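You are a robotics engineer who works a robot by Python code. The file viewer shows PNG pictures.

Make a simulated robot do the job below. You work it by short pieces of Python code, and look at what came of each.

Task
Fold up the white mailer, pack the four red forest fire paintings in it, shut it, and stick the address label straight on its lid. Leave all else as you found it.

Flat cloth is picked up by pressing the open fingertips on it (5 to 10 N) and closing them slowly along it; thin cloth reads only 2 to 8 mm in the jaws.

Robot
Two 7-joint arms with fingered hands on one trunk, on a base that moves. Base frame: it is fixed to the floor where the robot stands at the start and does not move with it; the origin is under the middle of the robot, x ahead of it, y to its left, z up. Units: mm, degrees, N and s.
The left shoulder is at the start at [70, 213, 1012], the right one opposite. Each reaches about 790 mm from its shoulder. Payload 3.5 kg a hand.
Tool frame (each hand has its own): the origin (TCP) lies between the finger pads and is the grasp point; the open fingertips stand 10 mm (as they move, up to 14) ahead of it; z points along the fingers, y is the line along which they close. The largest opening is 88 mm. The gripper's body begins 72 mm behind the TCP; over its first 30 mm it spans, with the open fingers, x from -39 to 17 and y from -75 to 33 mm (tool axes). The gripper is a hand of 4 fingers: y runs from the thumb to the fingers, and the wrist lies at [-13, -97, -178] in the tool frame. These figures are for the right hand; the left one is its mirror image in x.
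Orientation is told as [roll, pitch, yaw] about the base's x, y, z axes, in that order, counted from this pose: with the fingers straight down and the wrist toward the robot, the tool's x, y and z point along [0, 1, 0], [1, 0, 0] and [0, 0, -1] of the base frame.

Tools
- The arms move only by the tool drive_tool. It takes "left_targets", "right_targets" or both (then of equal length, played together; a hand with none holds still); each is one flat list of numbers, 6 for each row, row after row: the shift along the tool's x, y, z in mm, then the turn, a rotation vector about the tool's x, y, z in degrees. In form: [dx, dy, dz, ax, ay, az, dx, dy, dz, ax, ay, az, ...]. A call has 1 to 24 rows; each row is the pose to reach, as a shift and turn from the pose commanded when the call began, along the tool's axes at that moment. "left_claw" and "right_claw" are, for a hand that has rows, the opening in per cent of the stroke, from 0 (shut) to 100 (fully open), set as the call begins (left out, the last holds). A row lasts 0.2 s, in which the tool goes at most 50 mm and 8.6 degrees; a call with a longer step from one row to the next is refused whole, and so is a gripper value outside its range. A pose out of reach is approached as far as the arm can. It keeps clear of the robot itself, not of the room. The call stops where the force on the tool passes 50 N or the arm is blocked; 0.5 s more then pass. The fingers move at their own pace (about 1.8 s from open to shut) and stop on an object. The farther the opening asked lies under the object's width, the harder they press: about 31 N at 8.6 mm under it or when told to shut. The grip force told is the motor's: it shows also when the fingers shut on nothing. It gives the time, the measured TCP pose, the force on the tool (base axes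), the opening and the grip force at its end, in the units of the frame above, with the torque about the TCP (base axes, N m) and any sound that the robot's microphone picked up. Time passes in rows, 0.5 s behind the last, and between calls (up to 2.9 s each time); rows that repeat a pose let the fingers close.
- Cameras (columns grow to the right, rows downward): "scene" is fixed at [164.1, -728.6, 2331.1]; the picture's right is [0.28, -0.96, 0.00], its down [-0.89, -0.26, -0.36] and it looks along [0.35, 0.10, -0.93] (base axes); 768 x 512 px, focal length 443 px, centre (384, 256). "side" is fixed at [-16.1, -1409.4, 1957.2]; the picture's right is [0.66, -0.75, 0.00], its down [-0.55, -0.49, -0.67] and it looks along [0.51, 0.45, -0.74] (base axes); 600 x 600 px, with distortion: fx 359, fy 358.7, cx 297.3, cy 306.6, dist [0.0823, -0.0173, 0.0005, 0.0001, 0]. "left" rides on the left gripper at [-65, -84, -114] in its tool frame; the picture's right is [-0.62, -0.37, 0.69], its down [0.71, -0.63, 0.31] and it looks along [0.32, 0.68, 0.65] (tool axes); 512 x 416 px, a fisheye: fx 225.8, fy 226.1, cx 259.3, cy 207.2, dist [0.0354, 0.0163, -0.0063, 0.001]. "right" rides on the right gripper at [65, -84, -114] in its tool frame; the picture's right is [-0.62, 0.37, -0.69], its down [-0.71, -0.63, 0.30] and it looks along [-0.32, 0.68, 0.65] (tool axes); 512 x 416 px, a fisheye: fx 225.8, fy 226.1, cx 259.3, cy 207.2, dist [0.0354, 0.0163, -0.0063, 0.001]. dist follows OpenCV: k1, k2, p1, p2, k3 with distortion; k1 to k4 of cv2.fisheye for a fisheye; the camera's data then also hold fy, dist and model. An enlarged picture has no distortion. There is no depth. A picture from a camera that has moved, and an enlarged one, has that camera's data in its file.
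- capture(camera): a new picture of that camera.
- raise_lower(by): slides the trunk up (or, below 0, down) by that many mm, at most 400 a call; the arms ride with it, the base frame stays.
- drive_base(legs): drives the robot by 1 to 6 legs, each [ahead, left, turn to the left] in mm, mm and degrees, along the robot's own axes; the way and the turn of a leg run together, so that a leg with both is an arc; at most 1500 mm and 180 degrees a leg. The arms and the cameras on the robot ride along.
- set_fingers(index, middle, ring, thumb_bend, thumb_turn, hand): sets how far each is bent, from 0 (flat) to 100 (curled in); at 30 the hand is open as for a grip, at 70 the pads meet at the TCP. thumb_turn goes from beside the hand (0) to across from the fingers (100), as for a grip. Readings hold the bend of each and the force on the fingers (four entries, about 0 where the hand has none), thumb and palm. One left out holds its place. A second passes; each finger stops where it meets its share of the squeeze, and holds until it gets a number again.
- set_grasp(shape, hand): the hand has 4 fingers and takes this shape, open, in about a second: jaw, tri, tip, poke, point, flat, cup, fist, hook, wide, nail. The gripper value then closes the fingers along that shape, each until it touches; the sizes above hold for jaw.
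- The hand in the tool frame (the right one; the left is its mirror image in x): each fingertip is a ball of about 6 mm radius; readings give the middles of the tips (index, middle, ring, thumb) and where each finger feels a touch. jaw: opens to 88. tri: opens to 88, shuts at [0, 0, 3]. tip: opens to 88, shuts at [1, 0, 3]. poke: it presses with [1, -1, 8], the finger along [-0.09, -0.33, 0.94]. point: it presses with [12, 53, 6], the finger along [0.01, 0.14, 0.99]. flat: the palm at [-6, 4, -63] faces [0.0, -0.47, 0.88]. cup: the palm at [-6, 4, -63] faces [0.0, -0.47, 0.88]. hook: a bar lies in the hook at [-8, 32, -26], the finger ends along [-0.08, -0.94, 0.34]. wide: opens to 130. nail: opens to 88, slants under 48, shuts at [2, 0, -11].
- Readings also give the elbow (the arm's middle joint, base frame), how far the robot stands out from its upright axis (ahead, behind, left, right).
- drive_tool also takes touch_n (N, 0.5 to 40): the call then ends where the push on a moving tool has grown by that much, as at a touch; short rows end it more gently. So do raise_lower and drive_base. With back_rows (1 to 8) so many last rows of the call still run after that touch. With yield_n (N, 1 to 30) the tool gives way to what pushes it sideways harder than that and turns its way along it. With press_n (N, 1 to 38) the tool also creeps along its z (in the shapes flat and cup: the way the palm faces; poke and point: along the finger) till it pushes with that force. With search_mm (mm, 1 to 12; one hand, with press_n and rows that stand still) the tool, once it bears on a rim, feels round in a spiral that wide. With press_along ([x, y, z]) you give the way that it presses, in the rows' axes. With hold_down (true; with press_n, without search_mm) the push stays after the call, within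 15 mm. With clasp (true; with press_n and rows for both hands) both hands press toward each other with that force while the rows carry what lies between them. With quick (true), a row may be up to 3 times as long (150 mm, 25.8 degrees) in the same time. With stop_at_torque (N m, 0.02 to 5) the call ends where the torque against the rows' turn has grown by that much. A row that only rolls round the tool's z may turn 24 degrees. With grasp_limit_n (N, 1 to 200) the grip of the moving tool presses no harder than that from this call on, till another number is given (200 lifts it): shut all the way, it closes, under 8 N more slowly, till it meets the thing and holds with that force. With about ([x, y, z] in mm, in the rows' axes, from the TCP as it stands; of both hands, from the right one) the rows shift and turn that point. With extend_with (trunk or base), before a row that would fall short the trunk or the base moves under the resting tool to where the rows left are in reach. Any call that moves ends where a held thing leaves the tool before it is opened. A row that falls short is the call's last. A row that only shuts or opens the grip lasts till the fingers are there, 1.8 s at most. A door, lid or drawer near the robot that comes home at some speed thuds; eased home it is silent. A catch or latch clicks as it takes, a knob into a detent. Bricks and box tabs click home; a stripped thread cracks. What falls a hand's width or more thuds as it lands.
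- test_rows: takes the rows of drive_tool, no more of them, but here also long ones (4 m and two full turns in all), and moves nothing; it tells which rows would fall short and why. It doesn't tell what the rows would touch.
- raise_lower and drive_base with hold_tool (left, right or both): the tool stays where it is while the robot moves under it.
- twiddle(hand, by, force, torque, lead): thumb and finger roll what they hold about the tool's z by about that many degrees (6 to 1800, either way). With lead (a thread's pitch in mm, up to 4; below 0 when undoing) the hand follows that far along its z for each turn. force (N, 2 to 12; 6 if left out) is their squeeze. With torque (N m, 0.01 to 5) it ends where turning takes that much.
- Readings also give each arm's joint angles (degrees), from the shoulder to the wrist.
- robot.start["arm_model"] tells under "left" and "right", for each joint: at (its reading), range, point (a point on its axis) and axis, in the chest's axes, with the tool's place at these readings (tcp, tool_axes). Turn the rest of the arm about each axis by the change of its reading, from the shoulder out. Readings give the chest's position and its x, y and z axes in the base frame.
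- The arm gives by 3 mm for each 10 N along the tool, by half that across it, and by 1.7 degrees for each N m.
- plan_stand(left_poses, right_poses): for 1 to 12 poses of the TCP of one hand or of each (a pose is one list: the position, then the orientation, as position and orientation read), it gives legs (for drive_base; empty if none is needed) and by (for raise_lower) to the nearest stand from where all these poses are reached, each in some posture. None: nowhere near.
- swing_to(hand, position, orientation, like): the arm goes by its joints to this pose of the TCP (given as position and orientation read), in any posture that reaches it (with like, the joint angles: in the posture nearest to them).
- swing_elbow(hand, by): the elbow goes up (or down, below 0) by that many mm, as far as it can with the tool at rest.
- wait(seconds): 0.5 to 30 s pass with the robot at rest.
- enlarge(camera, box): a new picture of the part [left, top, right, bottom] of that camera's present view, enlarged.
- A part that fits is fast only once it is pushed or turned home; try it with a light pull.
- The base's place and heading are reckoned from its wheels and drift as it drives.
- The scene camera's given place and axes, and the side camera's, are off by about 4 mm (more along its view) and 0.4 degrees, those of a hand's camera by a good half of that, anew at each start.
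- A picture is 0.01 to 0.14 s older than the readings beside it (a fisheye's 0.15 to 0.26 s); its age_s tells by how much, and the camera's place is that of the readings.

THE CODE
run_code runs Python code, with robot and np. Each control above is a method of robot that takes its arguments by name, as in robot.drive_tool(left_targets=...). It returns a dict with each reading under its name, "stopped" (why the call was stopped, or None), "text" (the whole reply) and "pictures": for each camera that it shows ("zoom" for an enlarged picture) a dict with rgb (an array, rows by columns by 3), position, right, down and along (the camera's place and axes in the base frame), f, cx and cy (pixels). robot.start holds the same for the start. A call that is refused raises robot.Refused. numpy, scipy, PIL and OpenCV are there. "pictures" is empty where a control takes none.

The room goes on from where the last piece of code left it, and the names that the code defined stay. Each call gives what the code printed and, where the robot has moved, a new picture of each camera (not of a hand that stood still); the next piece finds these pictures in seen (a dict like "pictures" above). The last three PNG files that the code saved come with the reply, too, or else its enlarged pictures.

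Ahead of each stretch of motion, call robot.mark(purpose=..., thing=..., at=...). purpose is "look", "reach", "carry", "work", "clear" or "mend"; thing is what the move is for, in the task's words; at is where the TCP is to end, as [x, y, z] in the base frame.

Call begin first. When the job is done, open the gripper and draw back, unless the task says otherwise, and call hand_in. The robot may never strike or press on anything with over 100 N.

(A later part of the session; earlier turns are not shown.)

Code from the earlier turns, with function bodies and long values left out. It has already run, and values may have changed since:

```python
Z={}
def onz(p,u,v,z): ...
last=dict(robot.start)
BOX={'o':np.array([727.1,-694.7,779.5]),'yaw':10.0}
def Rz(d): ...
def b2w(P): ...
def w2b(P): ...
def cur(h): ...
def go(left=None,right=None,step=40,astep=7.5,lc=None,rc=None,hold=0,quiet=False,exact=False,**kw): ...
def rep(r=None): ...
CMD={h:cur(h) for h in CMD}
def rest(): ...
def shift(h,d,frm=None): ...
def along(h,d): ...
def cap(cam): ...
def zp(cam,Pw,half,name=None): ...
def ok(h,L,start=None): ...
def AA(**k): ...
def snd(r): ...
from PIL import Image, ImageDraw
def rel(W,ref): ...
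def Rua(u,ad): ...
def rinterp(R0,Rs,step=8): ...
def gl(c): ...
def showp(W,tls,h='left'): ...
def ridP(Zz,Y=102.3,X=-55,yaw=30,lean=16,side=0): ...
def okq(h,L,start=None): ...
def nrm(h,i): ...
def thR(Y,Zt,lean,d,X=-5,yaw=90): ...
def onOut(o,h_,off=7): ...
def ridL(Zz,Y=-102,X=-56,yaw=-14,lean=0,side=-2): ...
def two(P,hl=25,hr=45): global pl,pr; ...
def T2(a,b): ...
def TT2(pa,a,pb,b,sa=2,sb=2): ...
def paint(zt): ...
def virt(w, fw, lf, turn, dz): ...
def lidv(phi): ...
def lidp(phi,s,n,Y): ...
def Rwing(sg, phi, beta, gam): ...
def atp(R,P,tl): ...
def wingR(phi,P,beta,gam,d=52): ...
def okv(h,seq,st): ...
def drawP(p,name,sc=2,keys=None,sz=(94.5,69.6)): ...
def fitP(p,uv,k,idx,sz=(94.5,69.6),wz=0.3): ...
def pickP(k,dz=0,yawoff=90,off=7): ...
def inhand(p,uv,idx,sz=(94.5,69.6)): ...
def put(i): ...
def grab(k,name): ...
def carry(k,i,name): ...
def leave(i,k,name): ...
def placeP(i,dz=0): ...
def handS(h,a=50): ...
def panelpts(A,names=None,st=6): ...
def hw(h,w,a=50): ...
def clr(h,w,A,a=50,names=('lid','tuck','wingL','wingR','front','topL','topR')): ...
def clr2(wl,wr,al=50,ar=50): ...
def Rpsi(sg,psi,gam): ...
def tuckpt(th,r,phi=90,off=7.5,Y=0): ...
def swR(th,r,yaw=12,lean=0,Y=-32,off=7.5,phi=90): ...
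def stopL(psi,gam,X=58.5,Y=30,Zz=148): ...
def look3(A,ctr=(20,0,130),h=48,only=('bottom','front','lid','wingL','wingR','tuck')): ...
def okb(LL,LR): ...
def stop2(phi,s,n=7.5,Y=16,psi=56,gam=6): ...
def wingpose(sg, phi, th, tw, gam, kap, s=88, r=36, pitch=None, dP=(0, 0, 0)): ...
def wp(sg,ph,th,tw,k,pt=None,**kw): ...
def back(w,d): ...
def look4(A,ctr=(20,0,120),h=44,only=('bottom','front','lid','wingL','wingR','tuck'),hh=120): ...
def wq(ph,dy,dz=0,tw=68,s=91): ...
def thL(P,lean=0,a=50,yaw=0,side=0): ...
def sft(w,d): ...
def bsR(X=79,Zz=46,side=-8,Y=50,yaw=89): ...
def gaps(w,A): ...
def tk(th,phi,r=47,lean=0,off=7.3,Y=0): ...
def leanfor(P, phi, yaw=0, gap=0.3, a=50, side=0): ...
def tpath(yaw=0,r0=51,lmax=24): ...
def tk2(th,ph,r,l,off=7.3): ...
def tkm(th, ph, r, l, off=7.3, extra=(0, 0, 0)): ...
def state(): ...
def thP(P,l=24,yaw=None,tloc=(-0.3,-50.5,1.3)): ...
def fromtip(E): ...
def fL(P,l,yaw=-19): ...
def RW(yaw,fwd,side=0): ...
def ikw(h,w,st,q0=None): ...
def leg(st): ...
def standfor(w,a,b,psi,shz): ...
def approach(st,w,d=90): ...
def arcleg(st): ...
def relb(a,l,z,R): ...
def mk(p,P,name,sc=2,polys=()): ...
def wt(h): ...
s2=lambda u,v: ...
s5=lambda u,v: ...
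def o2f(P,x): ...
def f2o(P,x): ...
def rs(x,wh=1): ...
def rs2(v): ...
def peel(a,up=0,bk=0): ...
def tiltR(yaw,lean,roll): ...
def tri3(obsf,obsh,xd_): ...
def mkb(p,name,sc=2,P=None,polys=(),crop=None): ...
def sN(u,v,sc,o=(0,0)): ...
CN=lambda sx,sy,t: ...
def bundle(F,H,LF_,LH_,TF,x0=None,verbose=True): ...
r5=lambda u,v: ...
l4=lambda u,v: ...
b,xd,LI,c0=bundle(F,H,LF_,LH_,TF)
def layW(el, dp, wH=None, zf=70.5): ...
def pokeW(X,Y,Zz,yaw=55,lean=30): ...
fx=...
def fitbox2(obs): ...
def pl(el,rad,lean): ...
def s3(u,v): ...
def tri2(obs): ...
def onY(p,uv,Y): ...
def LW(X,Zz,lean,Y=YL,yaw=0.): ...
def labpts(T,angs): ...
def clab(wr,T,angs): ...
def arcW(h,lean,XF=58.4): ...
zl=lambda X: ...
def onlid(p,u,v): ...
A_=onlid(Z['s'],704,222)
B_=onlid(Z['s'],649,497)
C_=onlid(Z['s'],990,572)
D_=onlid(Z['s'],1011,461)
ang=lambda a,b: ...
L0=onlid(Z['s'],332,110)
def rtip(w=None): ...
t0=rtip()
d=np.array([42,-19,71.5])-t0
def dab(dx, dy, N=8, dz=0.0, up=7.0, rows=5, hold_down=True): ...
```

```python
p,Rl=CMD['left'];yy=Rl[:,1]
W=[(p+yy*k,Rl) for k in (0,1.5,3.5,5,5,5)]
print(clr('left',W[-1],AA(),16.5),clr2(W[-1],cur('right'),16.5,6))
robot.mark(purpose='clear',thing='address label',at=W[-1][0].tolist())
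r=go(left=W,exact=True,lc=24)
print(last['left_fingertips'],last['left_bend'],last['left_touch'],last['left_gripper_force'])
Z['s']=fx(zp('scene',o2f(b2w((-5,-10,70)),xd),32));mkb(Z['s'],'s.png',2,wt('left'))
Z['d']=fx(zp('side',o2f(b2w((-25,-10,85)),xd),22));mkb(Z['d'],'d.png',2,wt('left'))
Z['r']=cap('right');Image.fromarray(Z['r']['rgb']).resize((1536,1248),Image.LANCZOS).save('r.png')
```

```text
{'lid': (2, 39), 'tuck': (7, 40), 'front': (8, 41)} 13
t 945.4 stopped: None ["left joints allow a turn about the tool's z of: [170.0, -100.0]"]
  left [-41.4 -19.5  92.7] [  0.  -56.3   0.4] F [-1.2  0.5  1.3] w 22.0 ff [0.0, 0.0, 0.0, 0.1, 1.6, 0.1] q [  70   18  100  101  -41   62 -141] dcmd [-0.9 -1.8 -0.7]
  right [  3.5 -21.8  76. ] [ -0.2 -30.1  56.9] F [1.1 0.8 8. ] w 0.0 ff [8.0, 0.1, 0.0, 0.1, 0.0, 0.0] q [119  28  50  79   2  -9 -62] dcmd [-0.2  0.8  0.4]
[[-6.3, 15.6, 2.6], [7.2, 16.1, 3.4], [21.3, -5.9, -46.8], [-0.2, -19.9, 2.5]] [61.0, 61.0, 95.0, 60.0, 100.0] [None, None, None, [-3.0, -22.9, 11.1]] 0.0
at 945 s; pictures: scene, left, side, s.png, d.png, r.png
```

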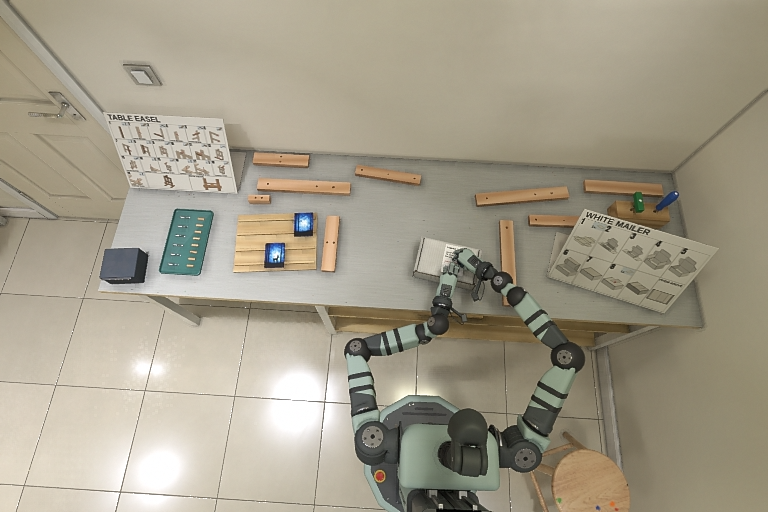

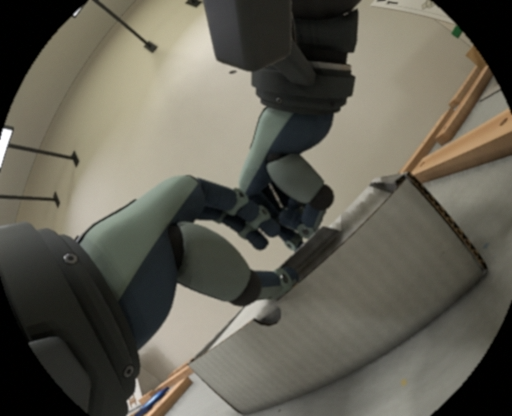

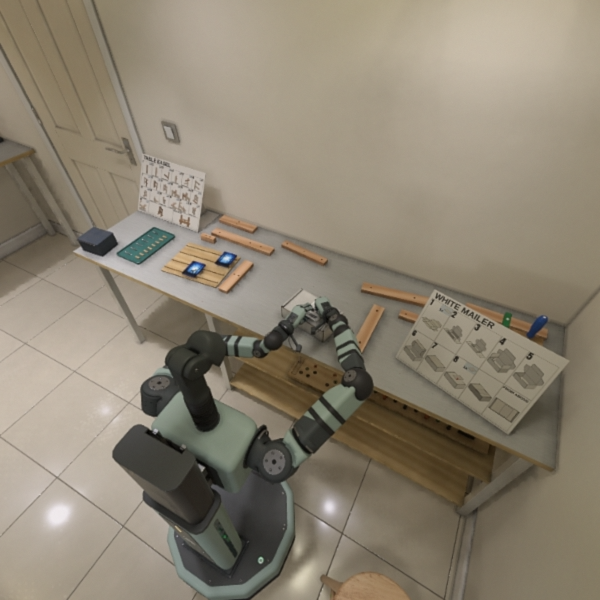

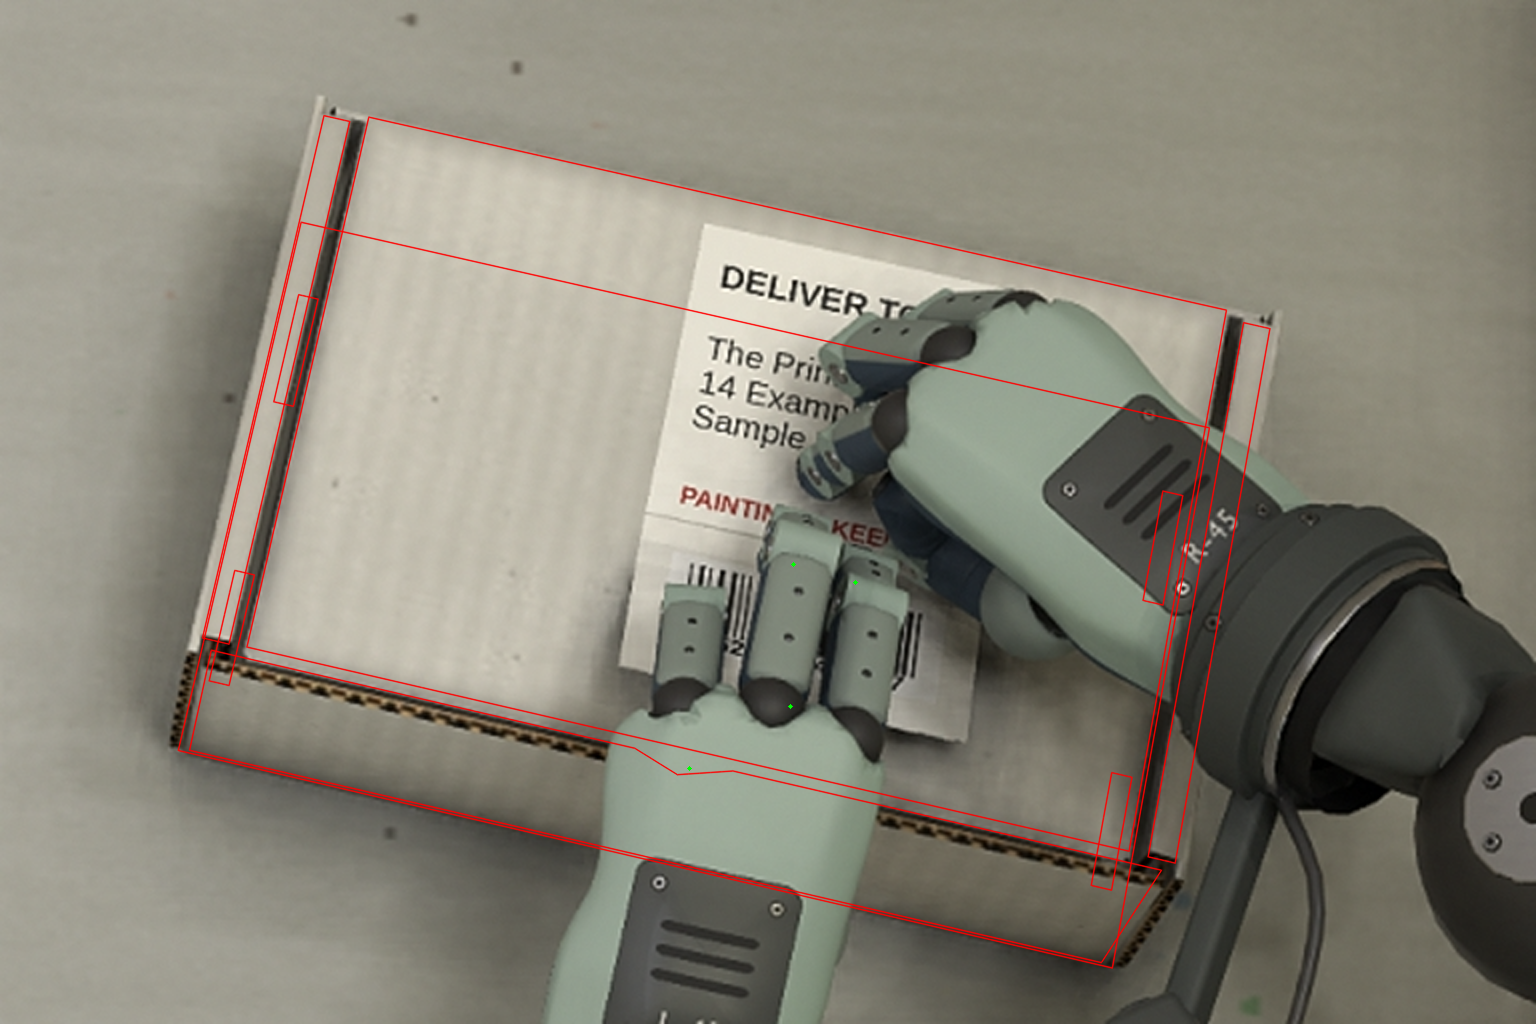

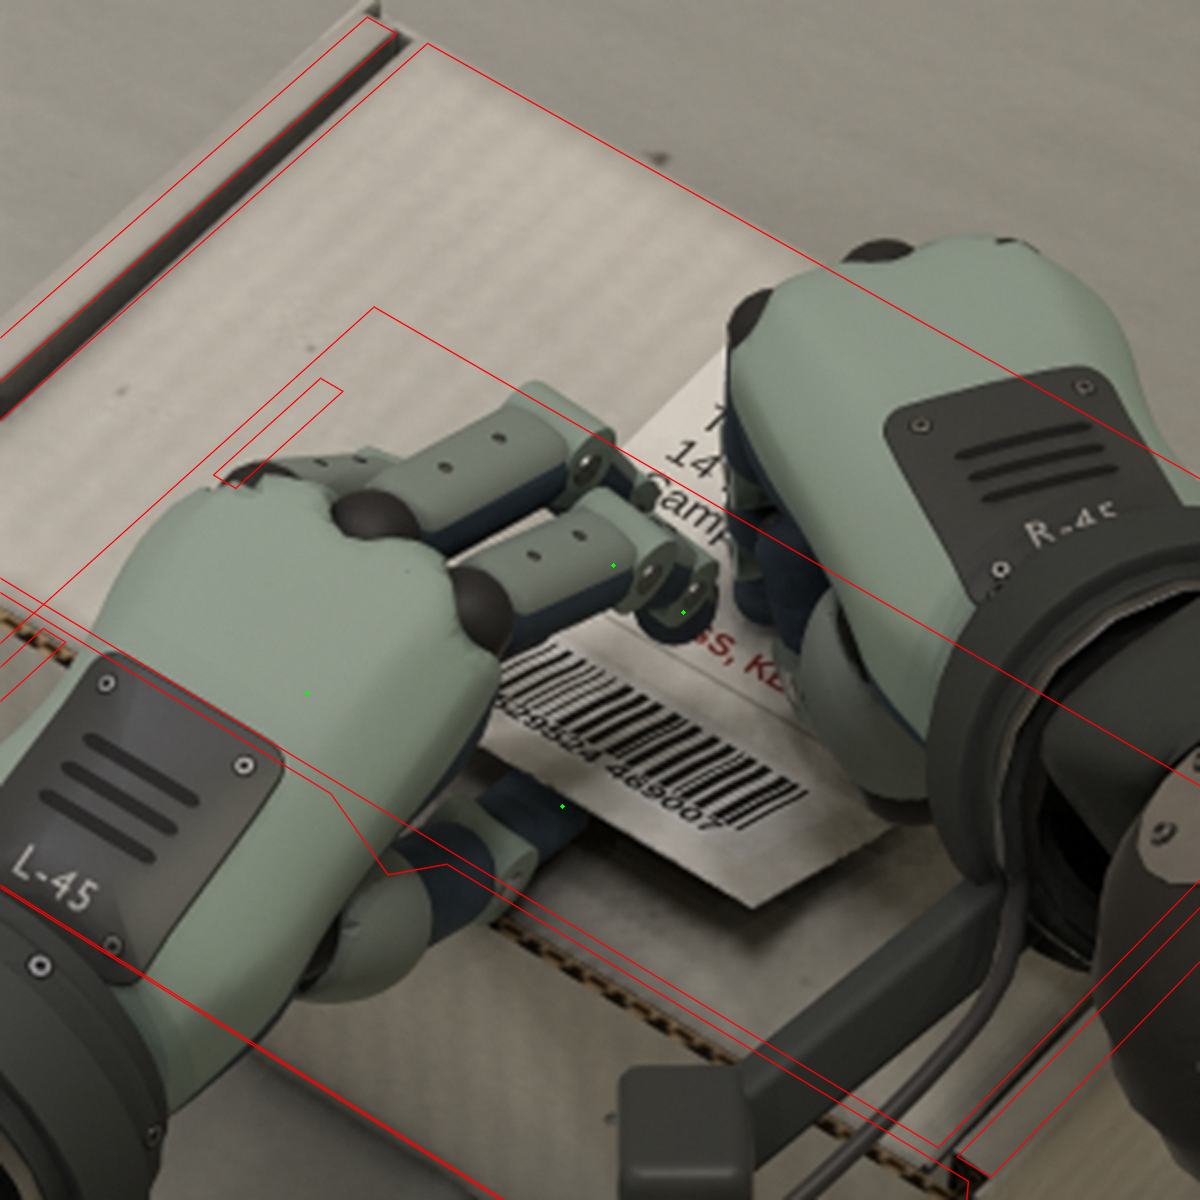

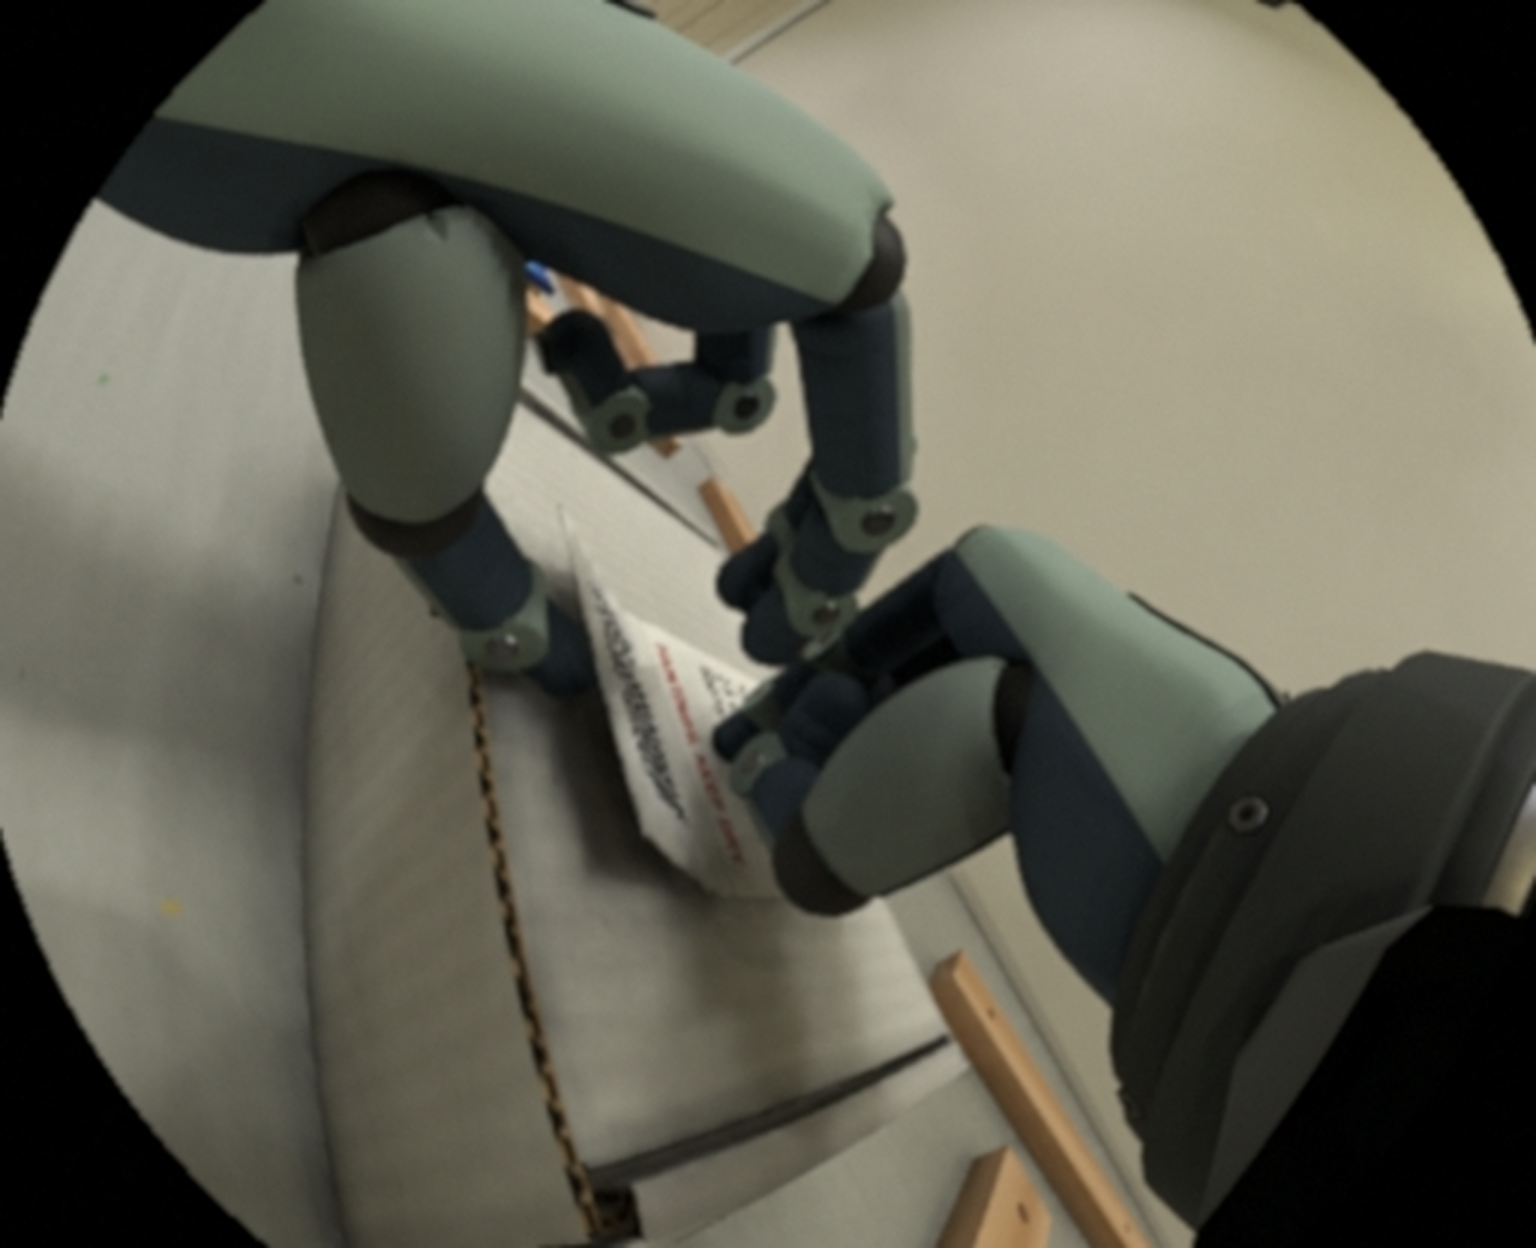

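```python
W=[shift('left',d) for d in ([-1.5,0,1.3],[-4,0,2.3],[-8,0,3],[-12,0,3.5])]
robot.mark(purpose='clear',thing='address label',at=W[-1][0].tolist())
r=go(left=W,exact=True,touch_n=2.5)
print(last['left_touch'])
Z['s']=fx(zp('scene',o2f(b2w((-5,-10,70)),xd),32));mkb(Z['s'],'s.png',2,wt('left'))
Z['d']=fx(zp('side',o2f(b2w((-25,-10,85)),xd),22));mkb(Z['d'],'d.png',2,wt('left'))
Z['r']=cap('right');Image.fromarray(Z['r']['rgb']).resize((1536,1248),Image.LANCZOS).save('r.png')
```

```text
t 946.7 stopped: None ["left joints allow a turn about the tool's z of: [170.0, -20.0]"]
  left [-53.4 -19.   96.3] [  0.  -56.4   0.6] F [-0.2 -0.1 -0.4] w 22.1 ff [0.0, 0.0, 0.0, 0.1, 0.0, 0.0] q [  71   19   98  104  -45   64 -142] dcmd [-0.8 -1.3 -0.6]
  right [  5.  -22.2  76.3] [ -0.2 -30.2  56.9] F [2.8 2.  9.2] w 0.0 ff [9.2, 0.0, 0.1, 0.0, 0.1, 0.0] q [119  28  51  79   2  -9 -62] dcmd [1.3 0.4 0.7]
[None, None, None, [-3.0, -22.9, 11.1]]
at 947 s; pictures: scene, left, side, s.png, d.png, r.png
```

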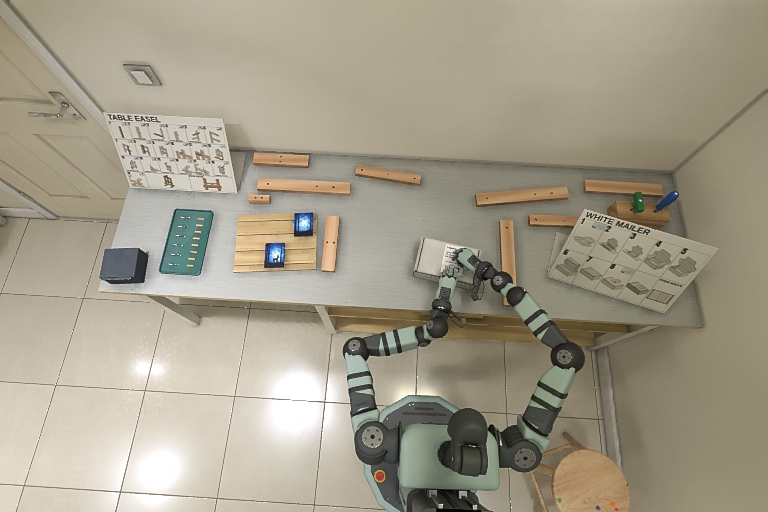

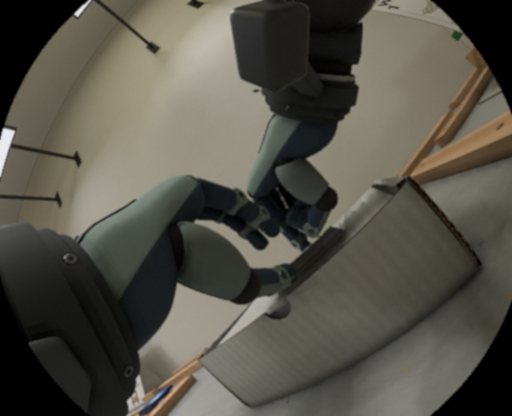

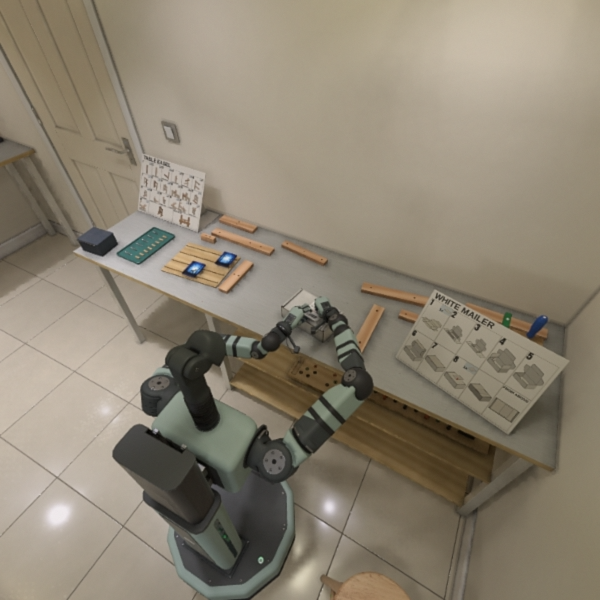

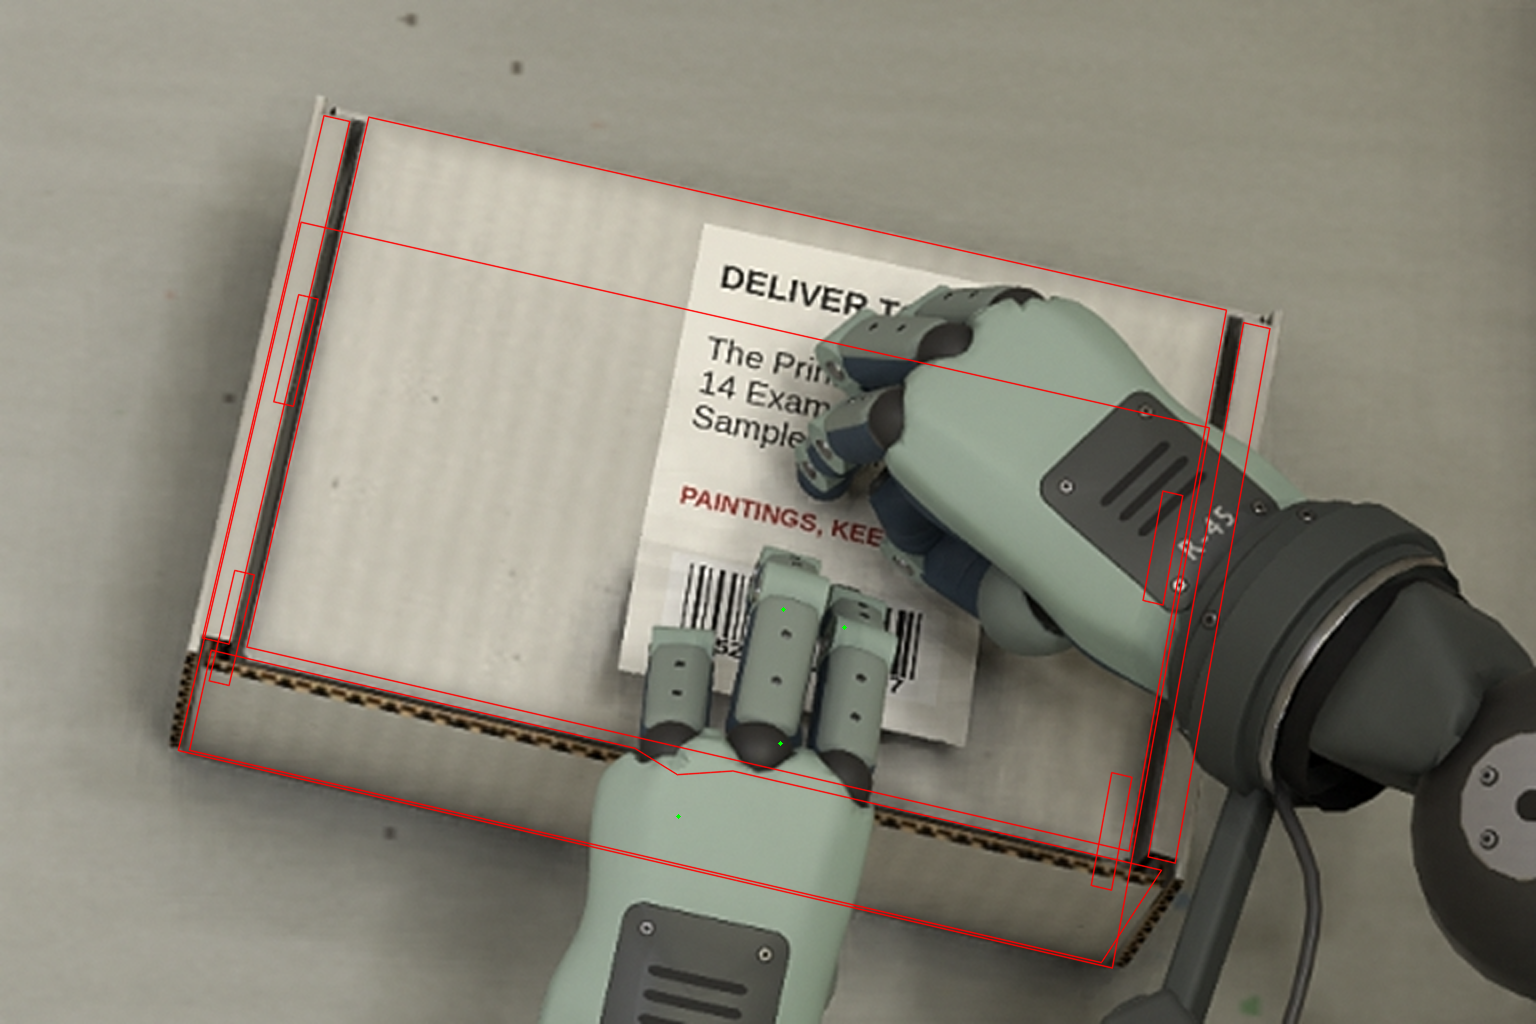

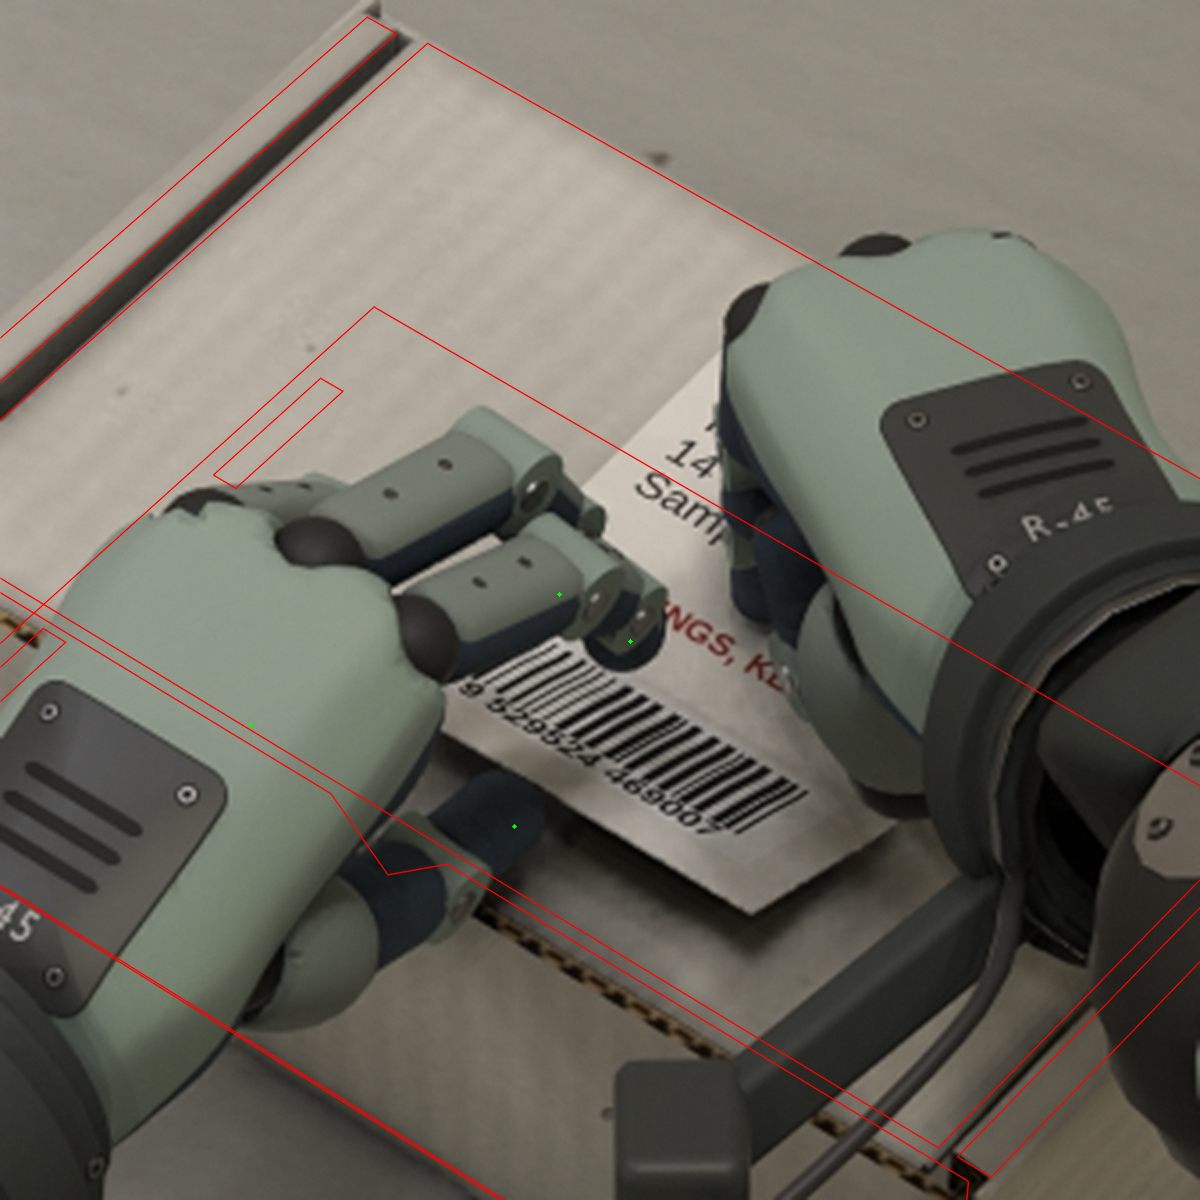

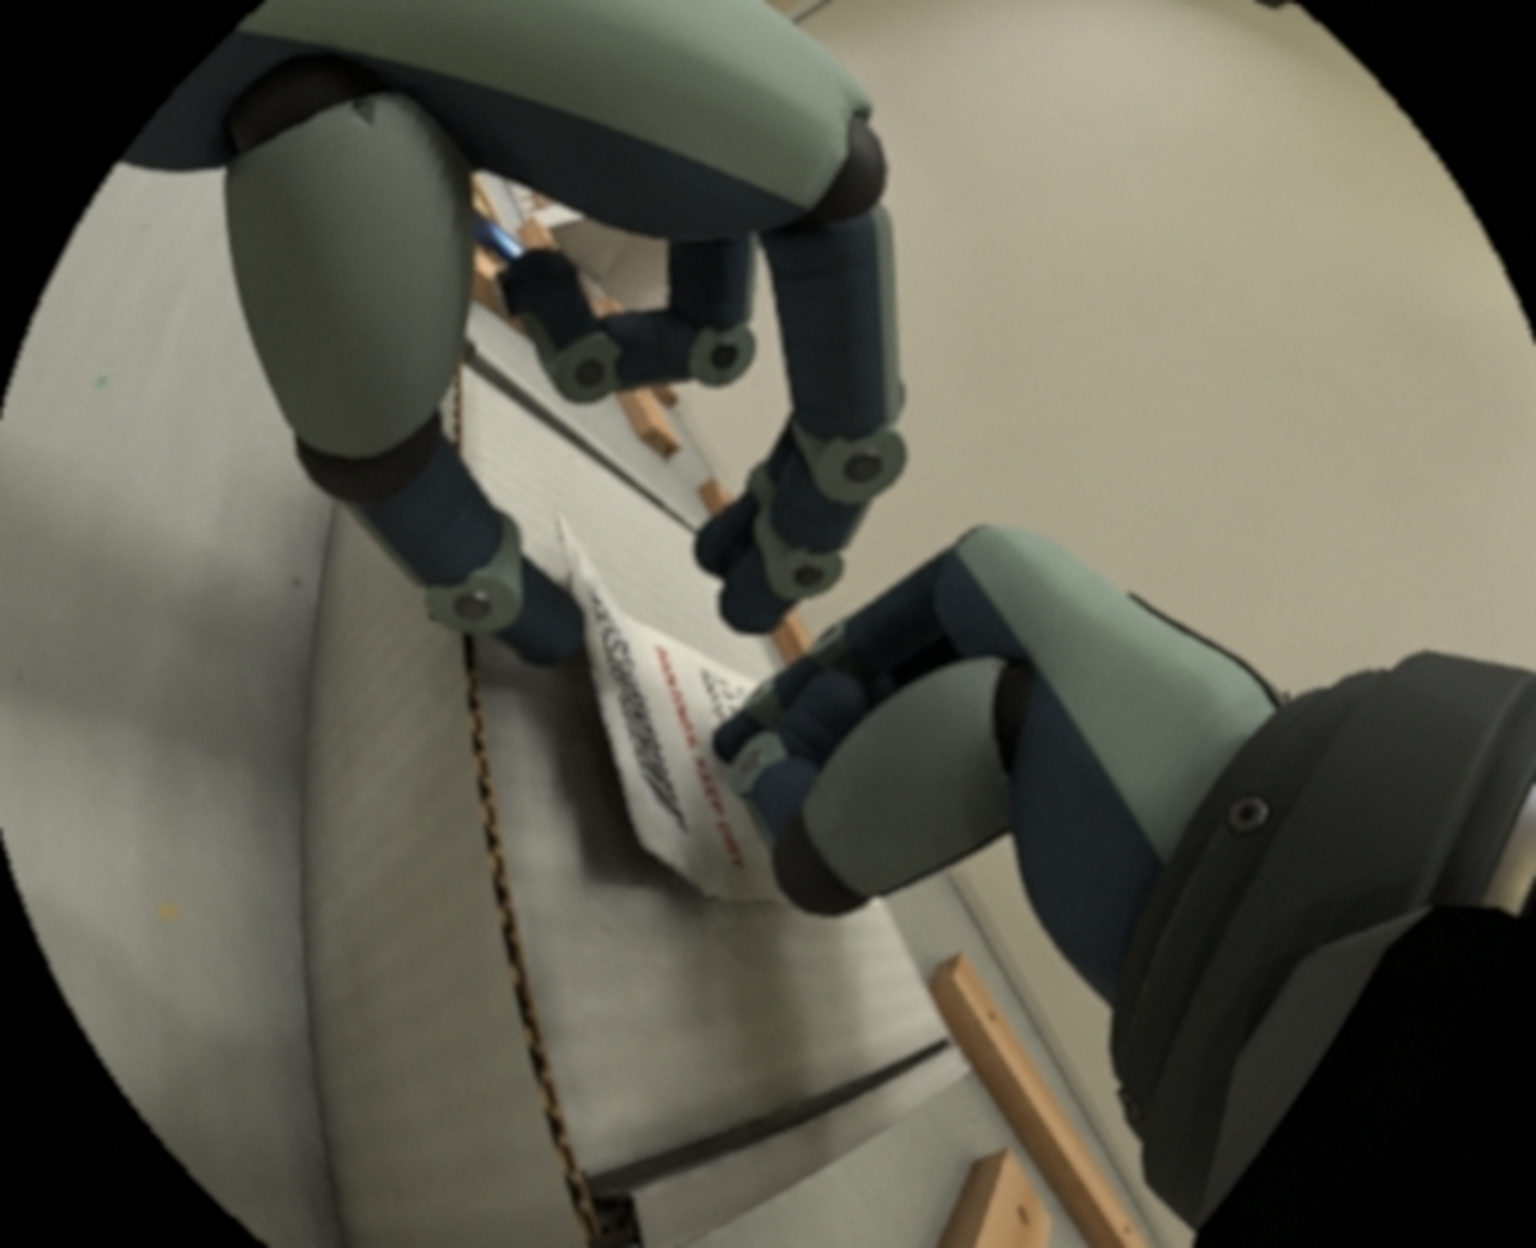

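```python
W=[shift('left',d) for d in ([-4,0,0.7],[-11,0,2],[-20,2,4],[-30,9,5],[-40,22,4],[-46,37,1],[-49,49,-2],[-50,54,-3])]
print([clr('left',w,AA(),19) for w in W[:5]])
robot.mark(purpose='clear',thing='address label',at=W[-1][0].tolist())
if ok('left',W):
    r=go(left=W,exact=True)
    Z['s']=fx(zp('scene',o2f(b2w((-5,-10,70)),xd),32));mkb(Z['s'],'s.png',2,wt('left'))
    Z['d']=fx(zp('side',o2f(b2w((-25,-10,60)),xd),30));mkb(Z['d'],'d.png',2,wt('left'))
    Z['r']=cap('right');Image.fromarray(Z['r']['rgb']).resize((1536,1248),Image.LANCZOS).save('r.png')
```

```text
[{'lid': (4, 39), 'tuck': (4, 39), 'front': (4, 39)}, {'lid': (7, 39), 'tuck': (7, 39), 'front': (6, 39)}, {'tuck': (15, 39), 'front': (12, 39)}, {}, {}]
t 949.4 stopped: None ["left joints allow a turn about the tool's z of: [0.0, 0.0]"]
  left [-102.1   35.8   92.7] [ -0.1 -56.4   0.6] F [ 0.3  0.6 -0.8] w 22.1 ff [0.1, 0.0, 0.1, 0.1, 0.1, 0.0] q [  72   31   93  119  -54   66 -147] dcmd [ 0.4 -0.5 -1.2]
  right [  3.  -21.6  78.7] [ -0.2 -30.1  57. ] F [0.1 1.  8.1] w 0.0 ff [8.9, 0.1, 0.0, 0.0, 0.0, 0.0] q [120  28  51  79   2 -10 -62] dcmd [-0.7  1.   3.1]
at 949 s; pictures: scene, left, side, s.png, d.png, r.png
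```

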